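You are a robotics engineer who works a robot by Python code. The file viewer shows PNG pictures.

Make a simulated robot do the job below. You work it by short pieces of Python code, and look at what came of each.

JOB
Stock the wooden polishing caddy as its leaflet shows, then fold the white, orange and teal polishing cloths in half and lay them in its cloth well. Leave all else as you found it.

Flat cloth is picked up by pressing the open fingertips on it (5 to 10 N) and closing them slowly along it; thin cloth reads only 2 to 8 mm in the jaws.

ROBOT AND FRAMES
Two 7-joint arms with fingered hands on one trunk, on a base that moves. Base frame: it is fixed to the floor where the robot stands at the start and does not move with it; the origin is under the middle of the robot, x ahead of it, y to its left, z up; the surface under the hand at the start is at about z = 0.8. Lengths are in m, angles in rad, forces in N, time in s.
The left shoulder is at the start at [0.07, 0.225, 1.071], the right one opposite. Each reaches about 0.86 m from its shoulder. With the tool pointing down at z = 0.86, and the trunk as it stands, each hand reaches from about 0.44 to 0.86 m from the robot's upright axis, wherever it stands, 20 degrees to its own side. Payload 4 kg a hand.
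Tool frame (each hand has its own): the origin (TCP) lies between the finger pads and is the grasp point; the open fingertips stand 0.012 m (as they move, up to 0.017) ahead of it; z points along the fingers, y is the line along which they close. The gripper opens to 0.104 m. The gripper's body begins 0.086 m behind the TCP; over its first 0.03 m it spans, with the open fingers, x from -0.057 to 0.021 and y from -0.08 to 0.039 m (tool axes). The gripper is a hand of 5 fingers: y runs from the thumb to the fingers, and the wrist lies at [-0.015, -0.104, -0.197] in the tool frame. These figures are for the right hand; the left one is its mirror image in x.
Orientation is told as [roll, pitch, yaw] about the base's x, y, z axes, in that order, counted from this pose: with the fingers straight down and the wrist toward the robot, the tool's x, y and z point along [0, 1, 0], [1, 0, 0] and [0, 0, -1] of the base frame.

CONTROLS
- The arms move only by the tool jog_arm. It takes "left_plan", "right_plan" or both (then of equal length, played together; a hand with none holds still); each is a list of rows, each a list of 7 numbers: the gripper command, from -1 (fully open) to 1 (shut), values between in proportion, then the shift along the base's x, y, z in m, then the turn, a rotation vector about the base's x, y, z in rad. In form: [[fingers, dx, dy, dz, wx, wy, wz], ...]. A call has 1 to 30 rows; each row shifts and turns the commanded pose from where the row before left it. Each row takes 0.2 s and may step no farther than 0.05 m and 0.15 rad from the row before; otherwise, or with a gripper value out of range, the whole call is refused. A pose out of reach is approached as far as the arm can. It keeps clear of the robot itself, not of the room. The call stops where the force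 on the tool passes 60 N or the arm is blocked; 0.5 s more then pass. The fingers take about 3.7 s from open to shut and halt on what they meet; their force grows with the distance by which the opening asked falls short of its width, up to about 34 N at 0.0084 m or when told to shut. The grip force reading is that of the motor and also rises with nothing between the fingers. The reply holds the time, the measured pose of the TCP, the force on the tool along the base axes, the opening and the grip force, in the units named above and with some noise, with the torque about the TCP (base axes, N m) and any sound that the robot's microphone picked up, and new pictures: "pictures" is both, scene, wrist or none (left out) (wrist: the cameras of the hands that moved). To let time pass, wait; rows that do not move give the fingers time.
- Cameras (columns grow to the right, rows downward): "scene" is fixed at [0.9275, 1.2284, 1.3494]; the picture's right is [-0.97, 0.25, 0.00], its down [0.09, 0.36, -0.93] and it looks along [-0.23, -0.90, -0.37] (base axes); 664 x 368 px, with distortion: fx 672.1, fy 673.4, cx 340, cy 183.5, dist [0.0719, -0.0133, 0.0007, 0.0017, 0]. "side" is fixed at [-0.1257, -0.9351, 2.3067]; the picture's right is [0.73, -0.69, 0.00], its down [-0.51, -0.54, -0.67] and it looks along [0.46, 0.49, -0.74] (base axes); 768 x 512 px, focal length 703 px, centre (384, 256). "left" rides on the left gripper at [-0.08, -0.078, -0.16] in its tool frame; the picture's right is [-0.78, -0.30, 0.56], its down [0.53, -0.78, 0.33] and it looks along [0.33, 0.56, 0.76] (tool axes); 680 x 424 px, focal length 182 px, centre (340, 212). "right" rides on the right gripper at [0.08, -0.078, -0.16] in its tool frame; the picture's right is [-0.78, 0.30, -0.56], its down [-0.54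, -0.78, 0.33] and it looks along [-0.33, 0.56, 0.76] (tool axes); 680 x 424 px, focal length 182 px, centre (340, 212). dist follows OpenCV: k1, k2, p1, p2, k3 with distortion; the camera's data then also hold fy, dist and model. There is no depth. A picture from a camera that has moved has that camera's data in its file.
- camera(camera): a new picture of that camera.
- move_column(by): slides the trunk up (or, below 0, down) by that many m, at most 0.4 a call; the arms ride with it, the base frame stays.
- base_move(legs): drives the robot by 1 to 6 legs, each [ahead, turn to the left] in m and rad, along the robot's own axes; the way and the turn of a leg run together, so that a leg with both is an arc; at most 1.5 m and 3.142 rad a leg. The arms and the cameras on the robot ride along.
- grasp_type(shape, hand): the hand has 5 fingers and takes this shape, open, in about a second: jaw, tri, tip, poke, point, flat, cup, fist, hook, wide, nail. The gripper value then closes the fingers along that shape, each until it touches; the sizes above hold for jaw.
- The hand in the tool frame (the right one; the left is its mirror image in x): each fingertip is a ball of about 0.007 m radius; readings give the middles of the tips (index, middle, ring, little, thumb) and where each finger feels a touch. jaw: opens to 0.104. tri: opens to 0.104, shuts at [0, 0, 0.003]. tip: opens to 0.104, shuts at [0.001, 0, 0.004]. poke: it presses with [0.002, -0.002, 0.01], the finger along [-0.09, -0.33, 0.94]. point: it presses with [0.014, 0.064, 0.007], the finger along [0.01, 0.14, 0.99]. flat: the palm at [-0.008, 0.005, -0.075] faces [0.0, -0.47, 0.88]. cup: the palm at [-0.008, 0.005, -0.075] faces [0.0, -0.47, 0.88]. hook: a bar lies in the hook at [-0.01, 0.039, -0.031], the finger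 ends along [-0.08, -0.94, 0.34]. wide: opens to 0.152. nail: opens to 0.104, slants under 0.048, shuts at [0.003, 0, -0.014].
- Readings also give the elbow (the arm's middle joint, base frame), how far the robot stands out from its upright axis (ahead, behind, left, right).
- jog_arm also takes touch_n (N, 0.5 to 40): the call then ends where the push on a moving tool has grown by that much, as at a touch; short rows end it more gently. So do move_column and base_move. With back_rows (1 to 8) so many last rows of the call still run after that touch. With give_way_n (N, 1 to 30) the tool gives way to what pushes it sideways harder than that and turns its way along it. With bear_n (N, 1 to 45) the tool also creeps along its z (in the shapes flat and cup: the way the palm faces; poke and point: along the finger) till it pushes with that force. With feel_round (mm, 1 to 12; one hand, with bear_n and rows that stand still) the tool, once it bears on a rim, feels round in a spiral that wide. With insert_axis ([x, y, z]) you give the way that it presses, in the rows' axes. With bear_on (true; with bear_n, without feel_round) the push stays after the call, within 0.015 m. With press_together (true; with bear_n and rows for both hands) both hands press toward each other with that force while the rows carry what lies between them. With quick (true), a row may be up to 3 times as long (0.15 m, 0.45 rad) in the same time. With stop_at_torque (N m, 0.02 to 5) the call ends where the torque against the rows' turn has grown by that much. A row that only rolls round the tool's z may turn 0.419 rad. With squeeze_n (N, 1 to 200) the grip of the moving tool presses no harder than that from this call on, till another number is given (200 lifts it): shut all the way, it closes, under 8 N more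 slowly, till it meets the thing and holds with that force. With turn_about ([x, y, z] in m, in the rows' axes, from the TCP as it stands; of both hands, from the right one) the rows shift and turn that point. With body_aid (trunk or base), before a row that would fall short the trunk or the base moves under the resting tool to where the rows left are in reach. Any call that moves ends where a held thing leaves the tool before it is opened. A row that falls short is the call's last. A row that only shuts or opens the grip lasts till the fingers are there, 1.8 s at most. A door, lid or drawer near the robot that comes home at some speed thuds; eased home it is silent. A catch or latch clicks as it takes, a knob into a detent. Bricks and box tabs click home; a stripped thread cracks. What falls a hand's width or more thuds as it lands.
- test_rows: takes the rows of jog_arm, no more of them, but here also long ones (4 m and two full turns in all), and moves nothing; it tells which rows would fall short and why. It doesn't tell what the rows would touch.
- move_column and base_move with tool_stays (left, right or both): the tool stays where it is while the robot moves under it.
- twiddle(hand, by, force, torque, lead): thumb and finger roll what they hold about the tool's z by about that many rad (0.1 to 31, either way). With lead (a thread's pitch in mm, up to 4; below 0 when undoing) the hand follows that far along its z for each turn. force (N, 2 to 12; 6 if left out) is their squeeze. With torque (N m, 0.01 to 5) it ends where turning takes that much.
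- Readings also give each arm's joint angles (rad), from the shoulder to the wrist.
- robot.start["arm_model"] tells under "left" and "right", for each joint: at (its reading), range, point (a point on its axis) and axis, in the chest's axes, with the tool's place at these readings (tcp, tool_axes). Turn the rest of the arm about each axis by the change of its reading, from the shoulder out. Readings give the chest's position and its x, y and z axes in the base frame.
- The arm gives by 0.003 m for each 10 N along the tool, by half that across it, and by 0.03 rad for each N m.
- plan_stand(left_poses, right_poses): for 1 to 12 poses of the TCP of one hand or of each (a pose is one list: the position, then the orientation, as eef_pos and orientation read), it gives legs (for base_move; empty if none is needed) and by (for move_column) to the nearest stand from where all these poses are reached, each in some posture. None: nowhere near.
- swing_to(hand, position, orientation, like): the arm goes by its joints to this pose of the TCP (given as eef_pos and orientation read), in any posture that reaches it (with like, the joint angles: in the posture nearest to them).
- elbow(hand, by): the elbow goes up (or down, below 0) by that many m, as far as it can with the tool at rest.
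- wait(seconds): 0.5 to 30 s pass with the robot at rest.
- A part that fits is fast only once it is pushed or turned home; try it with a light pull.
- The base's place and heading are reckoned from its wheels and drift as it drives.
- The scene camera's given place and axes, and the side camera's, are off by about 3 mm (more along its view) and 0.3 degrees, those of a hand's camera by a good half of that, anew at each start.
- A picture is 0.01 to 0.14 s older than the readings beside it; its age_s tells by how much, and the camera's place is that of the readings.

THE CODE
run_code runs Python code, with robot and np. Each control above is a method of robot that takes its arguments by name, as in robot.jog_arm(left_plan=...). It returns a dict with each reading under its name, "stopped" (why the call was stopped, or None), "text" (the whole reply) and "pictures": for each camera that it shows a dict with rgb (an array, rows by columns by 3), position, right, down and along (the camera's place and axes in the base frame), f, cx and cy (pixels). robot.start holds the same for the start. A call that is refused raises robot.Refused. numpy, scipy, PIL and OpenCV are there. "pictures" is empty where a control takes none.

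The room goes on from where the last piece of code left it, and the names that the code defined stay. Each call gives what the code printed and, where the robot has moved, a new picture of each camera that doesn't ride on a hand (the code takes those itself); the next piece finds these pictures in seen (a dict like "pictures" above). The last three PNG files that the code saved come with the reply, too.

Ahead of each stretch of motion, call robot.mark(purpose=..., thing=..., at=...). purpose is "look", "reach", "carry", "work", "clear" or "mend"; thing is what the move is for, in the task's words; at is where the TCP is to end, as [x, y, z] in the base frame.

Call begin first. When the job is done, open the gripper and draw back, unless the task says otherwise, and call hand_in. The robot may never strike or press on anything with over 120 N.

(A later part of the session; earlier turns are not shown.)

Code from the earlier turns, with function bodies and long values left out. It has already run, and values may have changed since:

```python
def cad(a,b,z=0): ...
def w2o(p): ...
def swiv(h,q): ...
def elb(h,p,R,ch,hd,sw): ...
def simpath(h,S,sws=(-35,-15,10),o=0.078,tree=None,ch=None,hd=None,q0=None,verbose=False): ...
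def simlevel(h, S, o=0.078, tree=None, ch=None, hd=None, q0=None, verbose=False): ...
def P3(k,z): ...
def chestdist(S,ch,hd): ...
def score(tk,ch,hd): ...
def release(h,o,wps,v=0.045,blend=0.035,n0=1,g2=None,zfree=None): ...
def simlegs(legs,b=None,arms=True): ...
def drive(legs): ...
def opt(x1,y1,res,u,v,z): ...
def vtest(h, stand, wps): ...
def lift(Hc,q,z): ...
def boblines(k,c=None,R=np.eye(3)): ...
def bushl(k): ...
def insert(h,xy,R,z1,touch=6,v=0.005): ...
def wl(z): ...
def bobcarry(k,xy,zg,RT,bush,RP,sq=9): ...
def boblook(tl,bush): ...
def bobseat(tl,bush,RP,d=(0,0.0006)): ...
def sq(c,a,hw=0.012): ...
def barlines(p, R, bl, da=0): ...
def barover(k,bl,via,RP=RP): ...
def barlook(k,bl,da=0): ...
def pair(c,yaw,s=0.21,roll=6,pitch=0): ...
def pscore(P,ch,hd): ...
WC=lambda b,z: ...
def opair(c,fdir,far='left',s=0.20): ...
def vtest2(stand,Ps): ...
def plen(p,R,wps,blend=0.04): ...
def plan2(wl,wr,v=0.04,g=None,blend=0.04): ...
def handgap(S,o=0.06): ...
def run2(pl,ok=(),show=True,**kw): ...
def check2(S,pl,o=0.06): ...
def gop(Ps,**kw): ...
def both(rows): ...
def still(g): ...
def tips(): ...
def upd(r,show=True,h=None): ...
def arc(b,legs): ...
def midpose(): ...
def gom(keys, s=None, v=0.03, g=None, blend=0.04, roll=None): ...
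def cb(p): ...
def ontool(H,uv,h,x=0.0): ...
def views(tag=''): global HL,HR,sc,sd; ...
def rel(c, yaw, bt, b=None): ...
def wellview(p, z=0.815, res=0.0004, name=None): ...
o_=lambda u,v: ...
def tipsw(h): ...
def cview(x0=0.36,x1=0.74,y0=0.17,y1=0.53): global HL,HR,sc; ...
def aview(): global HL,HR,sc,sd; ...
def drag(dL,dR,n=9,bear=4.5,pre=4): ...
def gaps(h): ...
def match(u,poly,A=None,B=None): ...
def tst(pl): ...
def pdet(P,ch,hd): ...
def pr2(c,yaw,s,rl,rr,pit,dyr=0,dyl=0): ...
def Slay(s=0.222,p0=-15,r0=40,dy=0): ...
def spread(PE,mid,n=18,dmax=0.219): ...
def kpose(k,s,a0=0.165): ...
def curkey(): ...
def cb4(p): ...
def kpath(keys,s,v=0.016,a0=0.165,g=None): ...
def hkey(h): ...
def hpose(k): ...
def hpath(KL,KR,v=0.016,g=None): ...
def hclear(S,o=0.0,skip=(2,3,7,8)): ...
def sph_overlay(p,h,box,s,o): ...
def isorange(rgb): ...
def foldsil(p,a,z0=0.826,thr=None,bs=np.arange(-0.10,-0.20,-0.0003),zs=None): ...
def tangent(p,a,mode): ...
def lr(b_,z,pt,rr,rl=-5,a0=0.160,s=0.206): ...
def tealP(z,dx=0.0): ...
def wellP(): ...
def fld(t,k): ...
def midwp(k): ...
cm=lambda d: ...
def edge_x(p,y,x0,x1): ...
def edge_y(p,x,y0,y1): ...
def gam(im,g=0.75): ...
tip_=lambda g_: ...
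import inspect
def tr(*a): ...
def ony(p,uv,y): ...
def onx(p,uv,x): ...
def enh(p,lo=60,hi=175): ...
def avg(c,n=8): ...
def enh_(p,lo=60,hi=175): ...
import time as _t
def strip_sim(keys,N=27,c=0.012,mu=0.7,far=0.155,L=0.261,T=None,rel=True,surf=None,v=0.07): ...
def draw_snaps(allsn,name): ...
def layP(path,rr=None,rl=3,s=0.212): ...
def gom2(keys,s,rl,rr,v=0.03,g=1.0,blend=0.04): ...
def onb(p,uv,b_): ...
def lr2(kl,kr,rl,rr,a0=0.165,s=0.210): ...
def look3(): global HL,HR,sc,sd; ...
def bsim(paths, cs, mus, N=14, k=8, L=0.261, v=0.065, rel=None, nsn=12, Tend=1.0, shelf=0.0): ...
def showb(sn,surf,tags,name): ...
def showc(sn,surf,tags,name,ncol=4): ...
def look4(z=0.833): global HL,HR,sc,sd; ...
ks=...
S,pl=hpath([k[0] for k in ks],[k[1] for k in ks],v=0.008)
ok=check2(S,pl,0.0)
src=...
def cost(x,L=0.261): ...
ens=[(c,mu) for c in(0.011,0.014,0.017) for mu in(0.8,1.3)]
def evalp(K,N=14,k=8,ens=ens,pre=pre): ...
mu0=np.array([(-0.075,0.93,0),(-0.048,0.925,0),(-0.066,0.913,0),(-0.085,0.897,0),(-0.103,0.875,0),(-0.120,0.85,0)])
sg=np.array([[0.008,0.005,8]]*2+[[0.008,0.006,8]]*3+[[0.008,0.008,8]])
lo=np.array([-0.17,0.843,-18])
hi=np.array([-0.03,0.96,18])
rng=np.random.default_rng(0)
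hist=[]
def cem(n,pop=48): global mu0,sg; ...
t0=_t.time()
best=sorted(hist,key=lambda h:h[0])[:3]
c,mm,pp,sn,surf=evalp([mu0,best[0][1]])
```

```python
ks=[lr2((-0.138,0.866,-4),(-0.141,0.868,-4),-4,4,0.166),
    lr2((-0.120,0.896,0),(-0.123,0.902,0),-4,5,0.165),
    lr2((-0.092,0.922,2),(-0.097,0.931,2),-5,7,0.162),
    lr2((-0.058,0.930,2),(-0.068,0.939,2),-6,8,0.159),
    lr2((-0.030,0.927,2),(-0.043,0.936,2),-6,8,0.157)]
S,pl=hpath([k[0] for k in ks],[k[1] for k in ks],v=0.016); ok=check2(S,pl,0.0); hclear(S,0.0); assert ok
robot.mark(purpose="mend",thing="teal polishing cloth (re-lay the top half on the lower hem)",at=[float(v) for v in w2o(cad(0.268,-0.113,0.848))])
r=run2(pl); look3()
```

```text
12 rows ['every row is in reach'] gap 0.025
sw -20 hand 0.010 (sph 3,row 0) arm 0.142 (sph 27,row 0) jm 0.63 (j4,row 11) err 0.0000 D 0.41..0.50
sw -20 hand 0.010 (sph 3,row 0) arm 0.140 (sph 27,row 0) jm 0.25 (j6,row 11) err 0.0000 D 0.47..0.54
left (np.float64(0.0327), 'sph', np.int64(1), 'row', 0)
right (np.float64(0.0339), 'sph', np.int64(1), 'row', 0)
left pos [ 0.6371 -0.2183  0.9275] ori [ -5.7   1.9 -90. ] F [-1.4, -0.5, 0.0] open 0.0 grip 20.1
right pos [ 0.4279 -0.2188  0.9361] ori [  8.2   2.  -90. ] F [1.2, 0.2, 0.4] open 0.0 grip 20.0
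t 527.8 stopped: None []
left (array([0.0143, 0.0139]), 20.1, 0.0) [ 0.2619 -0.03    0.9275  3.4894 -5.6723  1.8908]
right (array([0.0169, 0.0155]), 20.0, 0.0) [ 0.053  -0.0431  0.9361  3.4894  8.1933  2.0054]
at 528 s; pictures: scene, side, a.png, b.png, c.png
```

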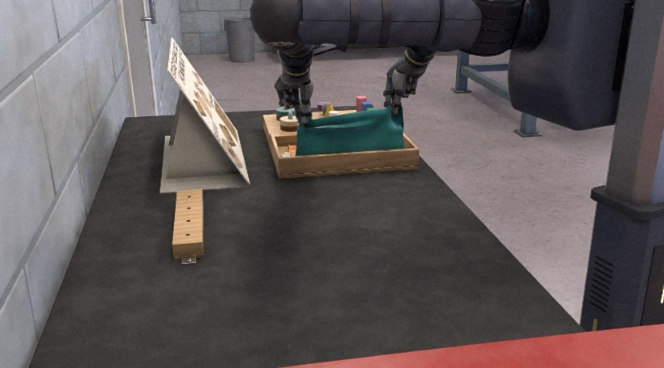

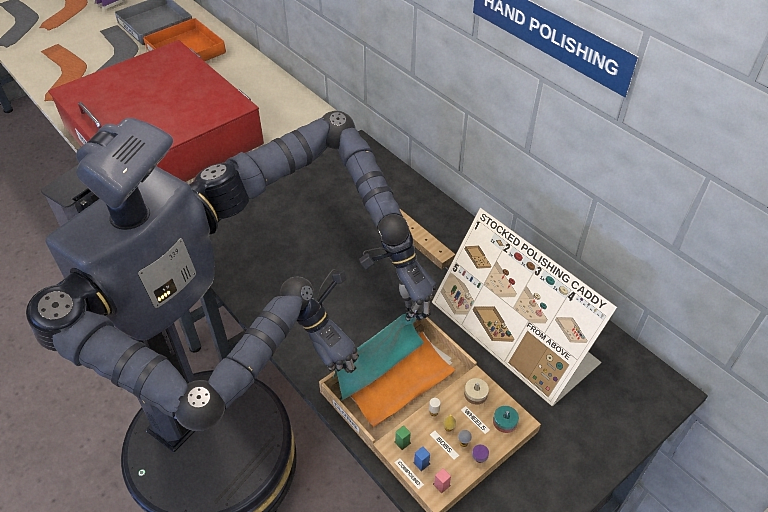

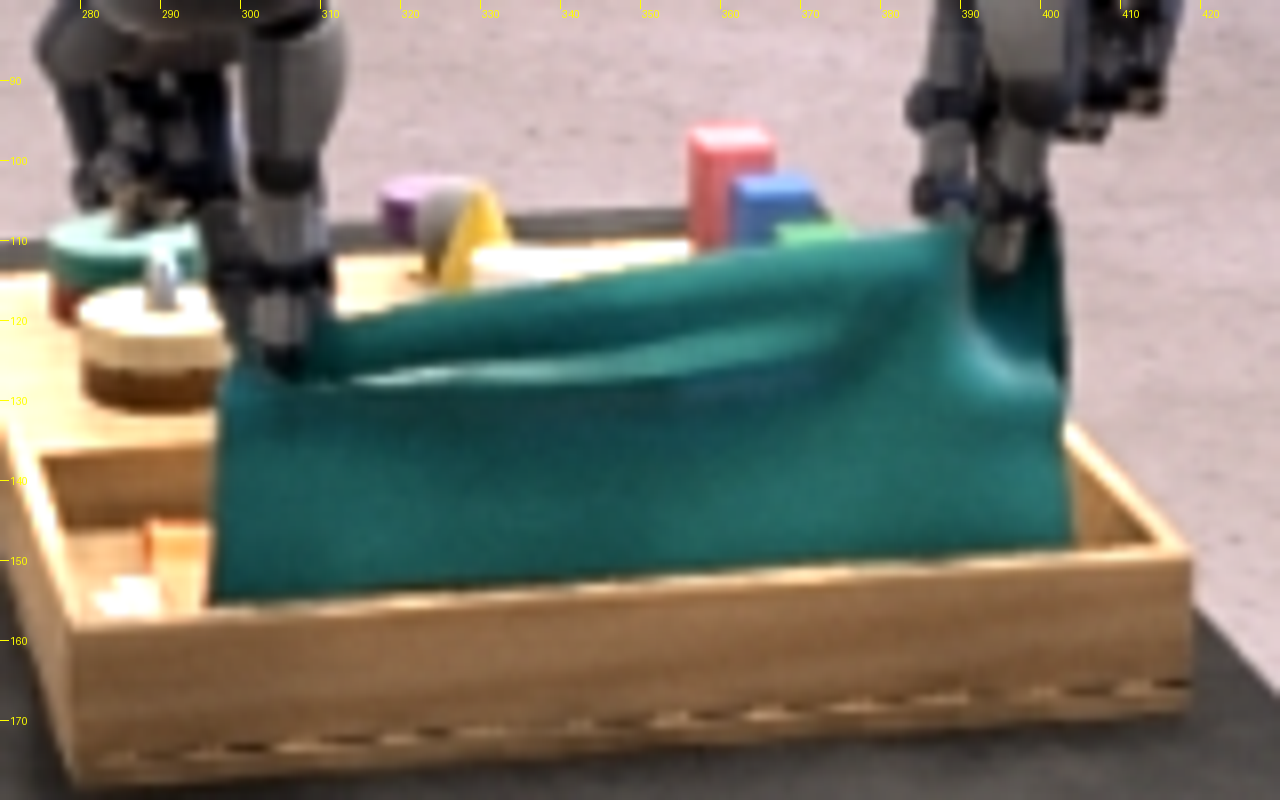

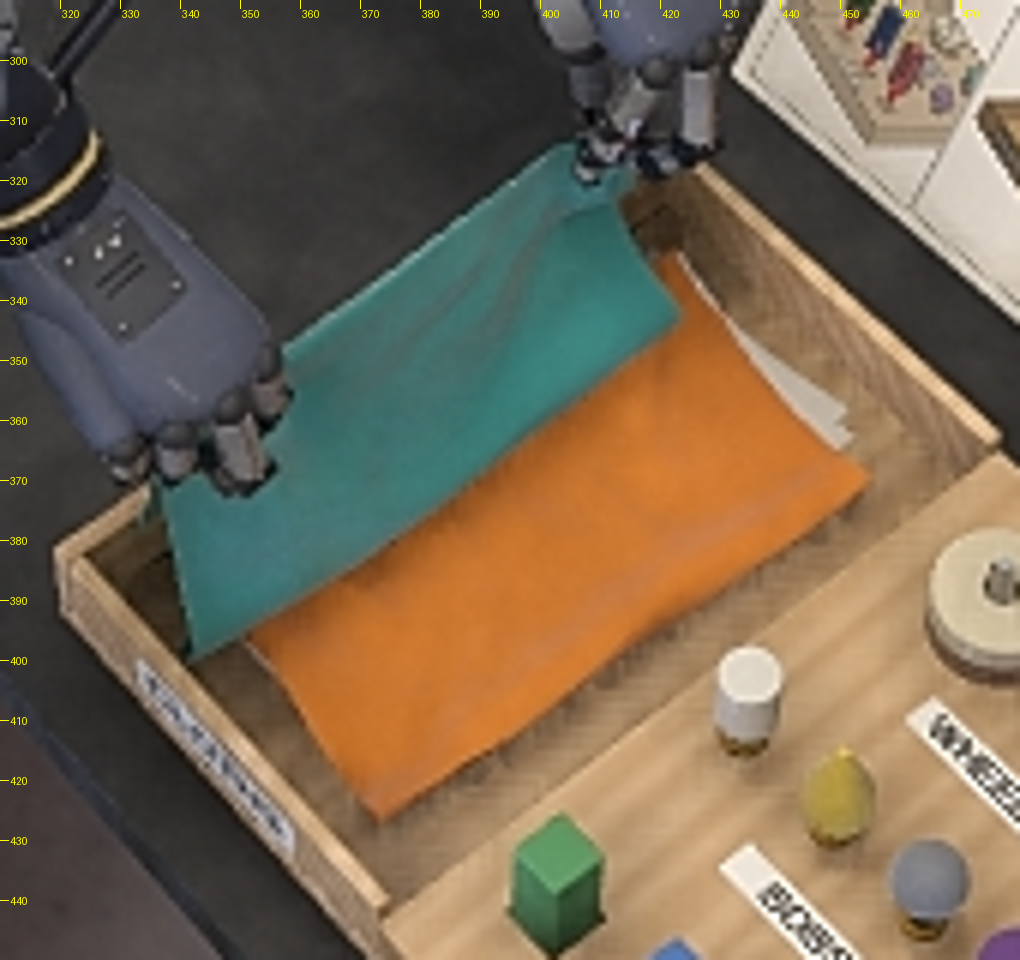

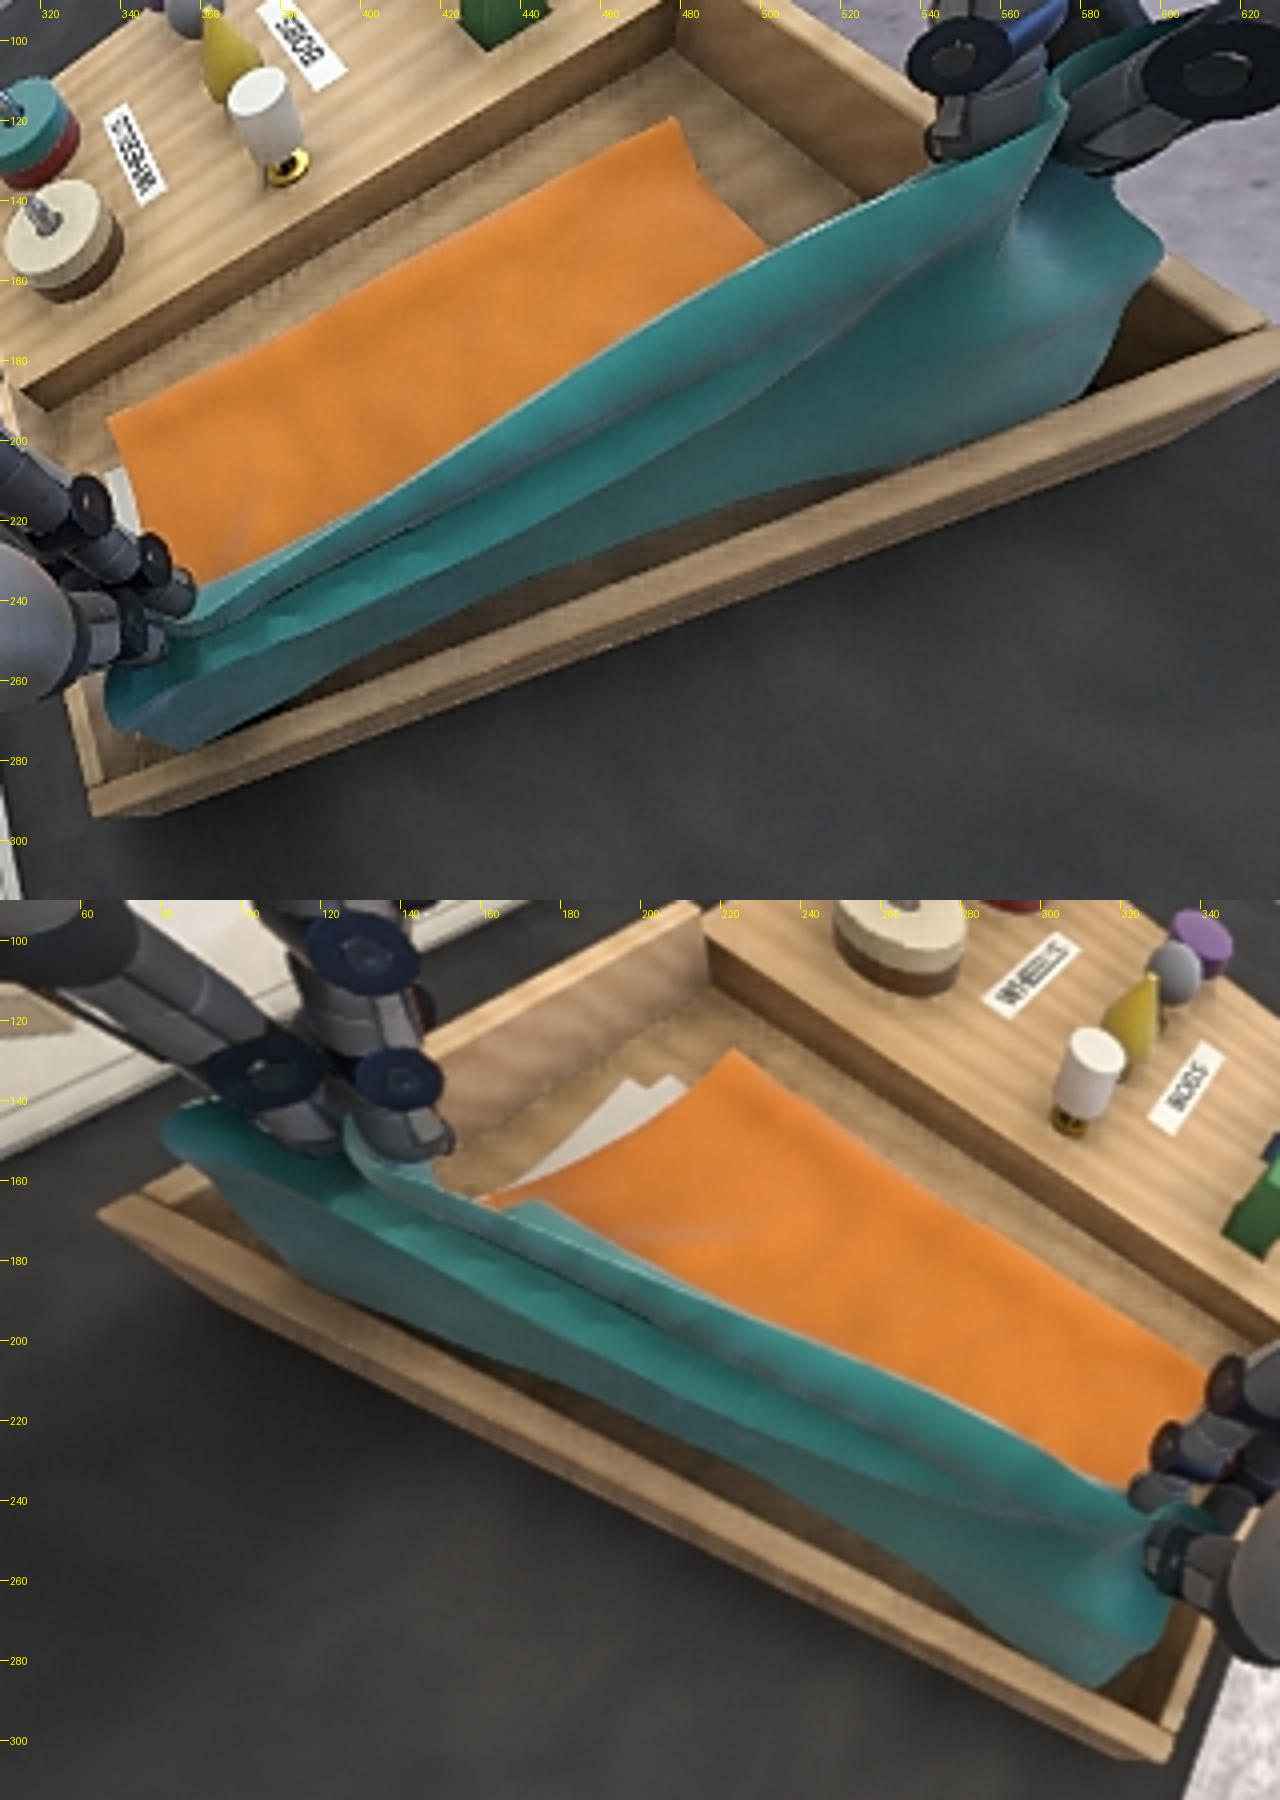

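```python
ks=[lr2((-0.050,0.914,2),(-0.062,0.923,2),-6,7,0.158),
    lr2((-0.070,0.899,2),(-0.082,0.906,2),-5,6,0.160),
    lr2((-0.089,0.882,0),(-0.102,0.886,0),-5,5,0.161)]
S,pl=hpath([k[0] for k in ks],[k[1] for k in ks],v=0.012); ok=check2(S,pl,0.0); hclear(S,0.0); assert ok
r=run2(pl); look4()
```

```text
9 rows ['every row is in reach'] gap 0.031
sw -20 hand 0.032 (sph 2,row 8) arm 0.186 (sph 27,row 8) jm 0.64 (j4,row 0) err 0.0000 D 0.41..0.46
sw -20 hand 0.031 (sph 2,row 8) arm 0.188 (sph 27,row 8) jm 0.26 (j6,row 0) err 0.0000 D 0.47..0.51
left (np.float64(0.0442), 'sph', np.int64(1), 'row', 8)
right (np.float64(0.0405), 'sph', np.int64(1), 'row', 8)
left pos [ 0.6374 -0.2767  0.8811] ori [ -5.2   0.3 -89.7] F [-2.3, -1.6, 0.5] open 0.0 grip 20.2
right pos [ 0.4277 -0.2772  0.8856] ori [  4.9   0.2 -90.1] F [2.1, 0.8, -0.2] open 0.0 grip 20.2
t 530.7 stopped: None []
left (array([0.0143, 0.0139]), 20.2, 0.0) [ 0.2656 -0.0883  0.8811  3.7186 -5.2139  0.2865]
right (array([0.0169, 0.0155]), 20.2, 0.0) [ 0.0563 -0.1014  0.8856  3.3175  4.9274  0.1719]
at 531 s; pictures: scene, side, a.png, b.png, c.png
```

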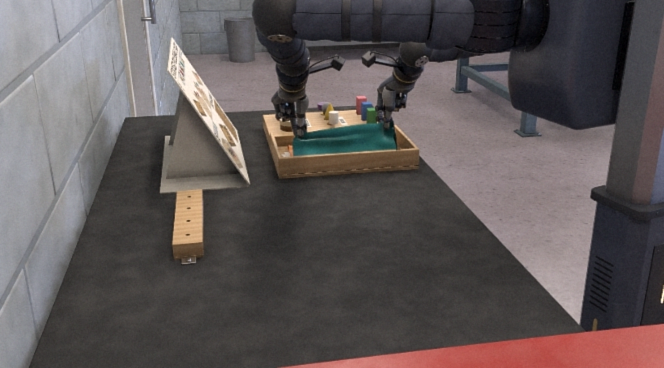

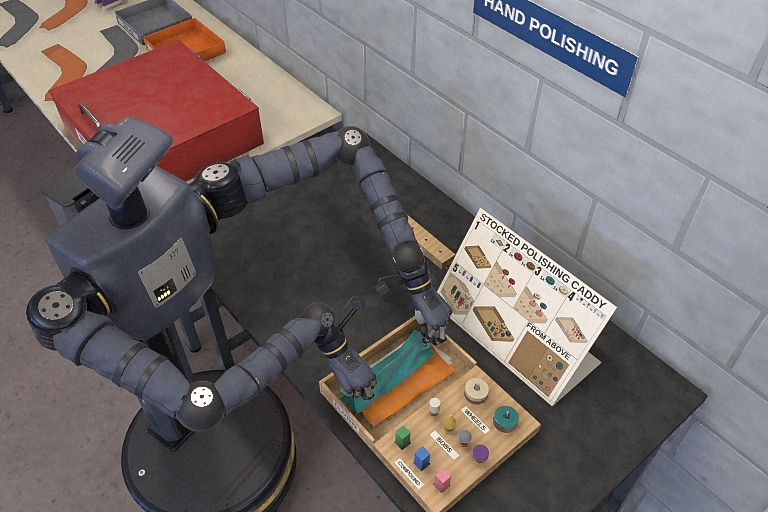

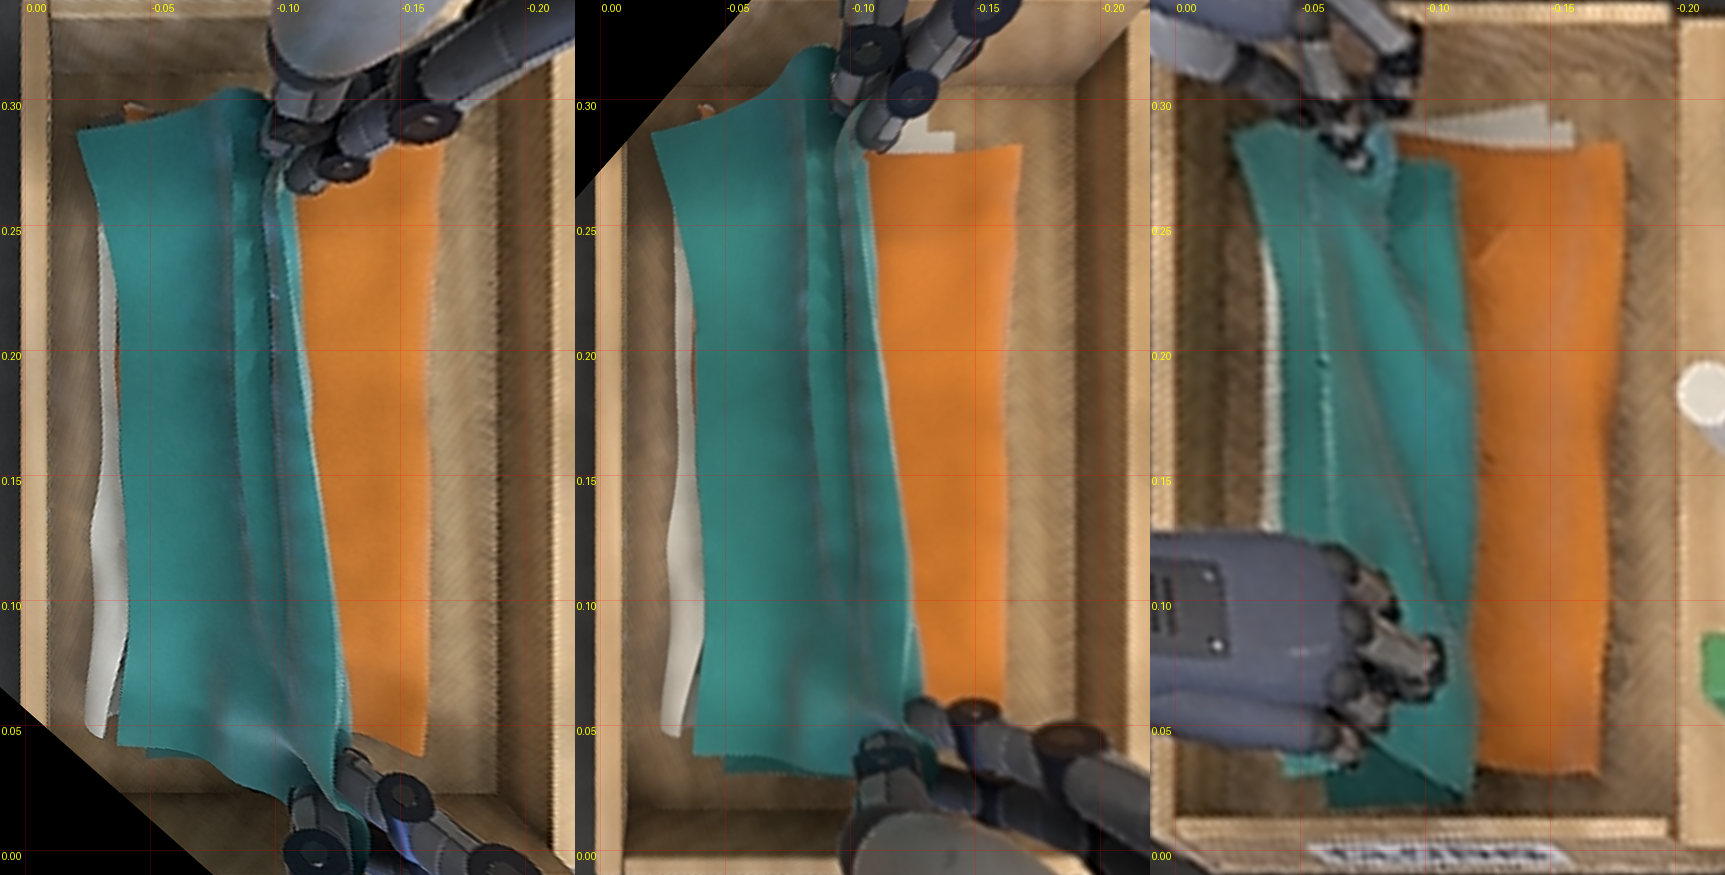

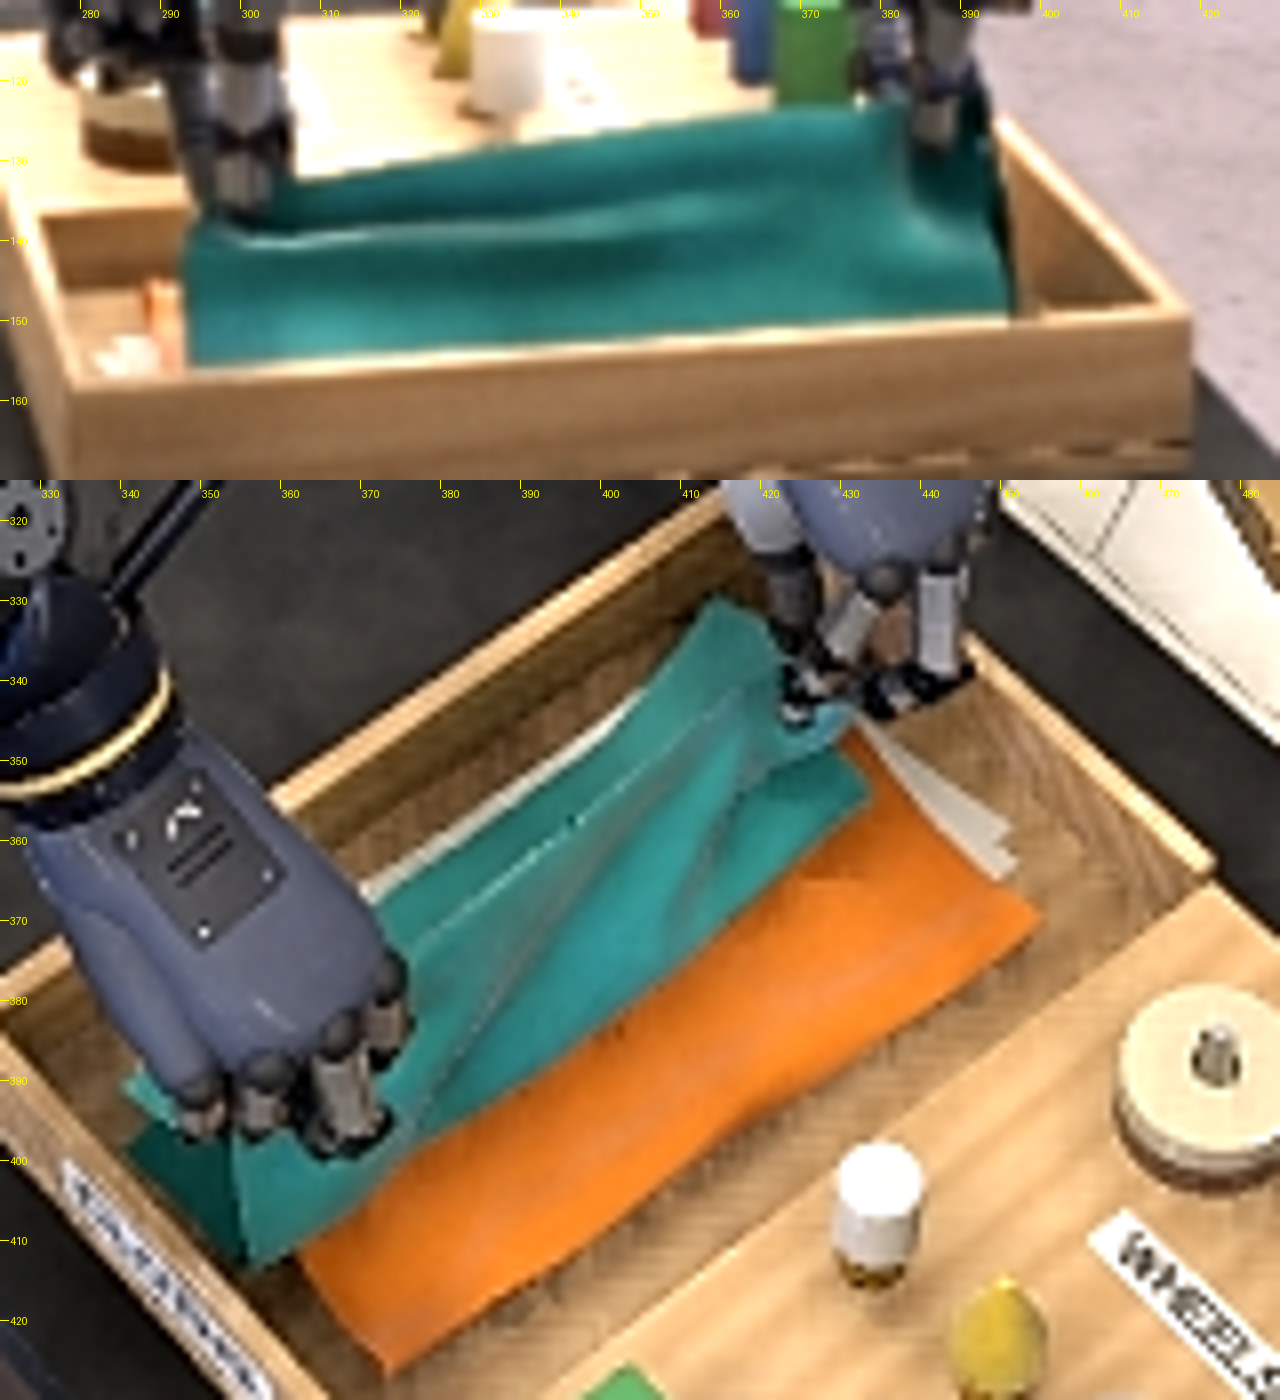

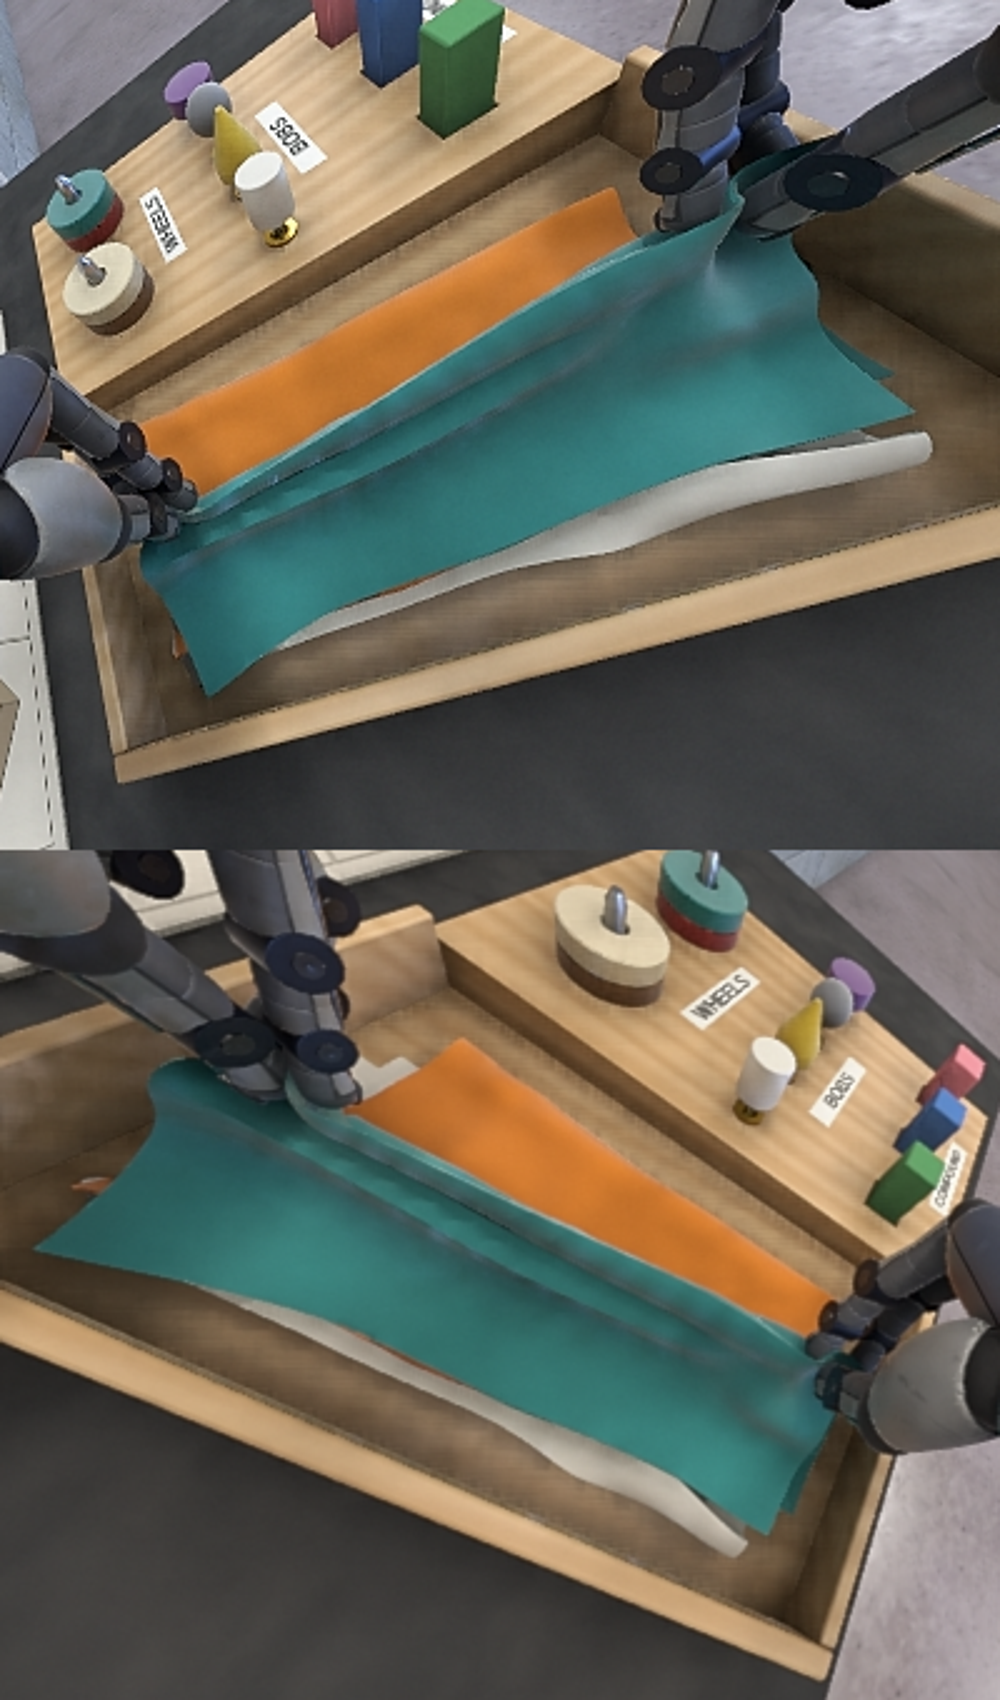

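```python
ks=[lr2((-0.104,0.874,0),(-0.118,0.877,0),-5,5,0.162),
    lr2((-0.116,0.862,-1),(-0.131,0.864,-1),-4,4,0.163),
    lr2((-0.123,0.849,-2),(-0.138,0.848,-2),-4,4,0.163)]
S,pl=hpath([k[0] for k in ks],[k[1] for k in ks],v=0.011); ok=check2(S,pl,0.0); hclear(S,0.0); assert ok
r=run2(pl); look4()
```

```text
7 rows ['every row is in reach'] gap 0.025
sw -20 hand 0.009 (sph 3,row 6) arm 0.152 (sph 27,row 6) jm 0.85 (j4,row 0) err 0.0000 D 0.46..0.49
sw -20 hand 0.007 (sph 3,row 6) arm 0.151 (sph 27,row 6) jm 0.31 (j2,row 6) err 0.0000 D 0.52..0.54
left (np.float64(0.0351), 'sph', np.int64(1), 'row', 5)
right (np.float64(0.0322), 'sph', np.int64(1), 'row', 6)
left pos [ 0.6373 -0.3113  0.8494] ori [ -3.9  -2.  -89.3] F [-0.9, 0.1, 0.2] open 0.0 grip 20.3
right pos [ 0.4271 -0.3147  0.8482] ori [  3.9  -2.1 -89.2] F [2.1, 0.8, 0.4] open 0.0 grip 20.5
t 532.6 stopped: None []
left (array([0.0143, 0.0139]), 20.3, 0.0) [ 0.2676 -0.1228  0.8494  4.1196 -3.8961 -2.0054]
right (array([0.0169, 0.0155]), 20.5, 0.0) [ 0.058  -0.1388  0.8482  4.2915  3.8961 -2.1199]
at 533 s; pictures: scene, side, a.png, b.png, c.png
```

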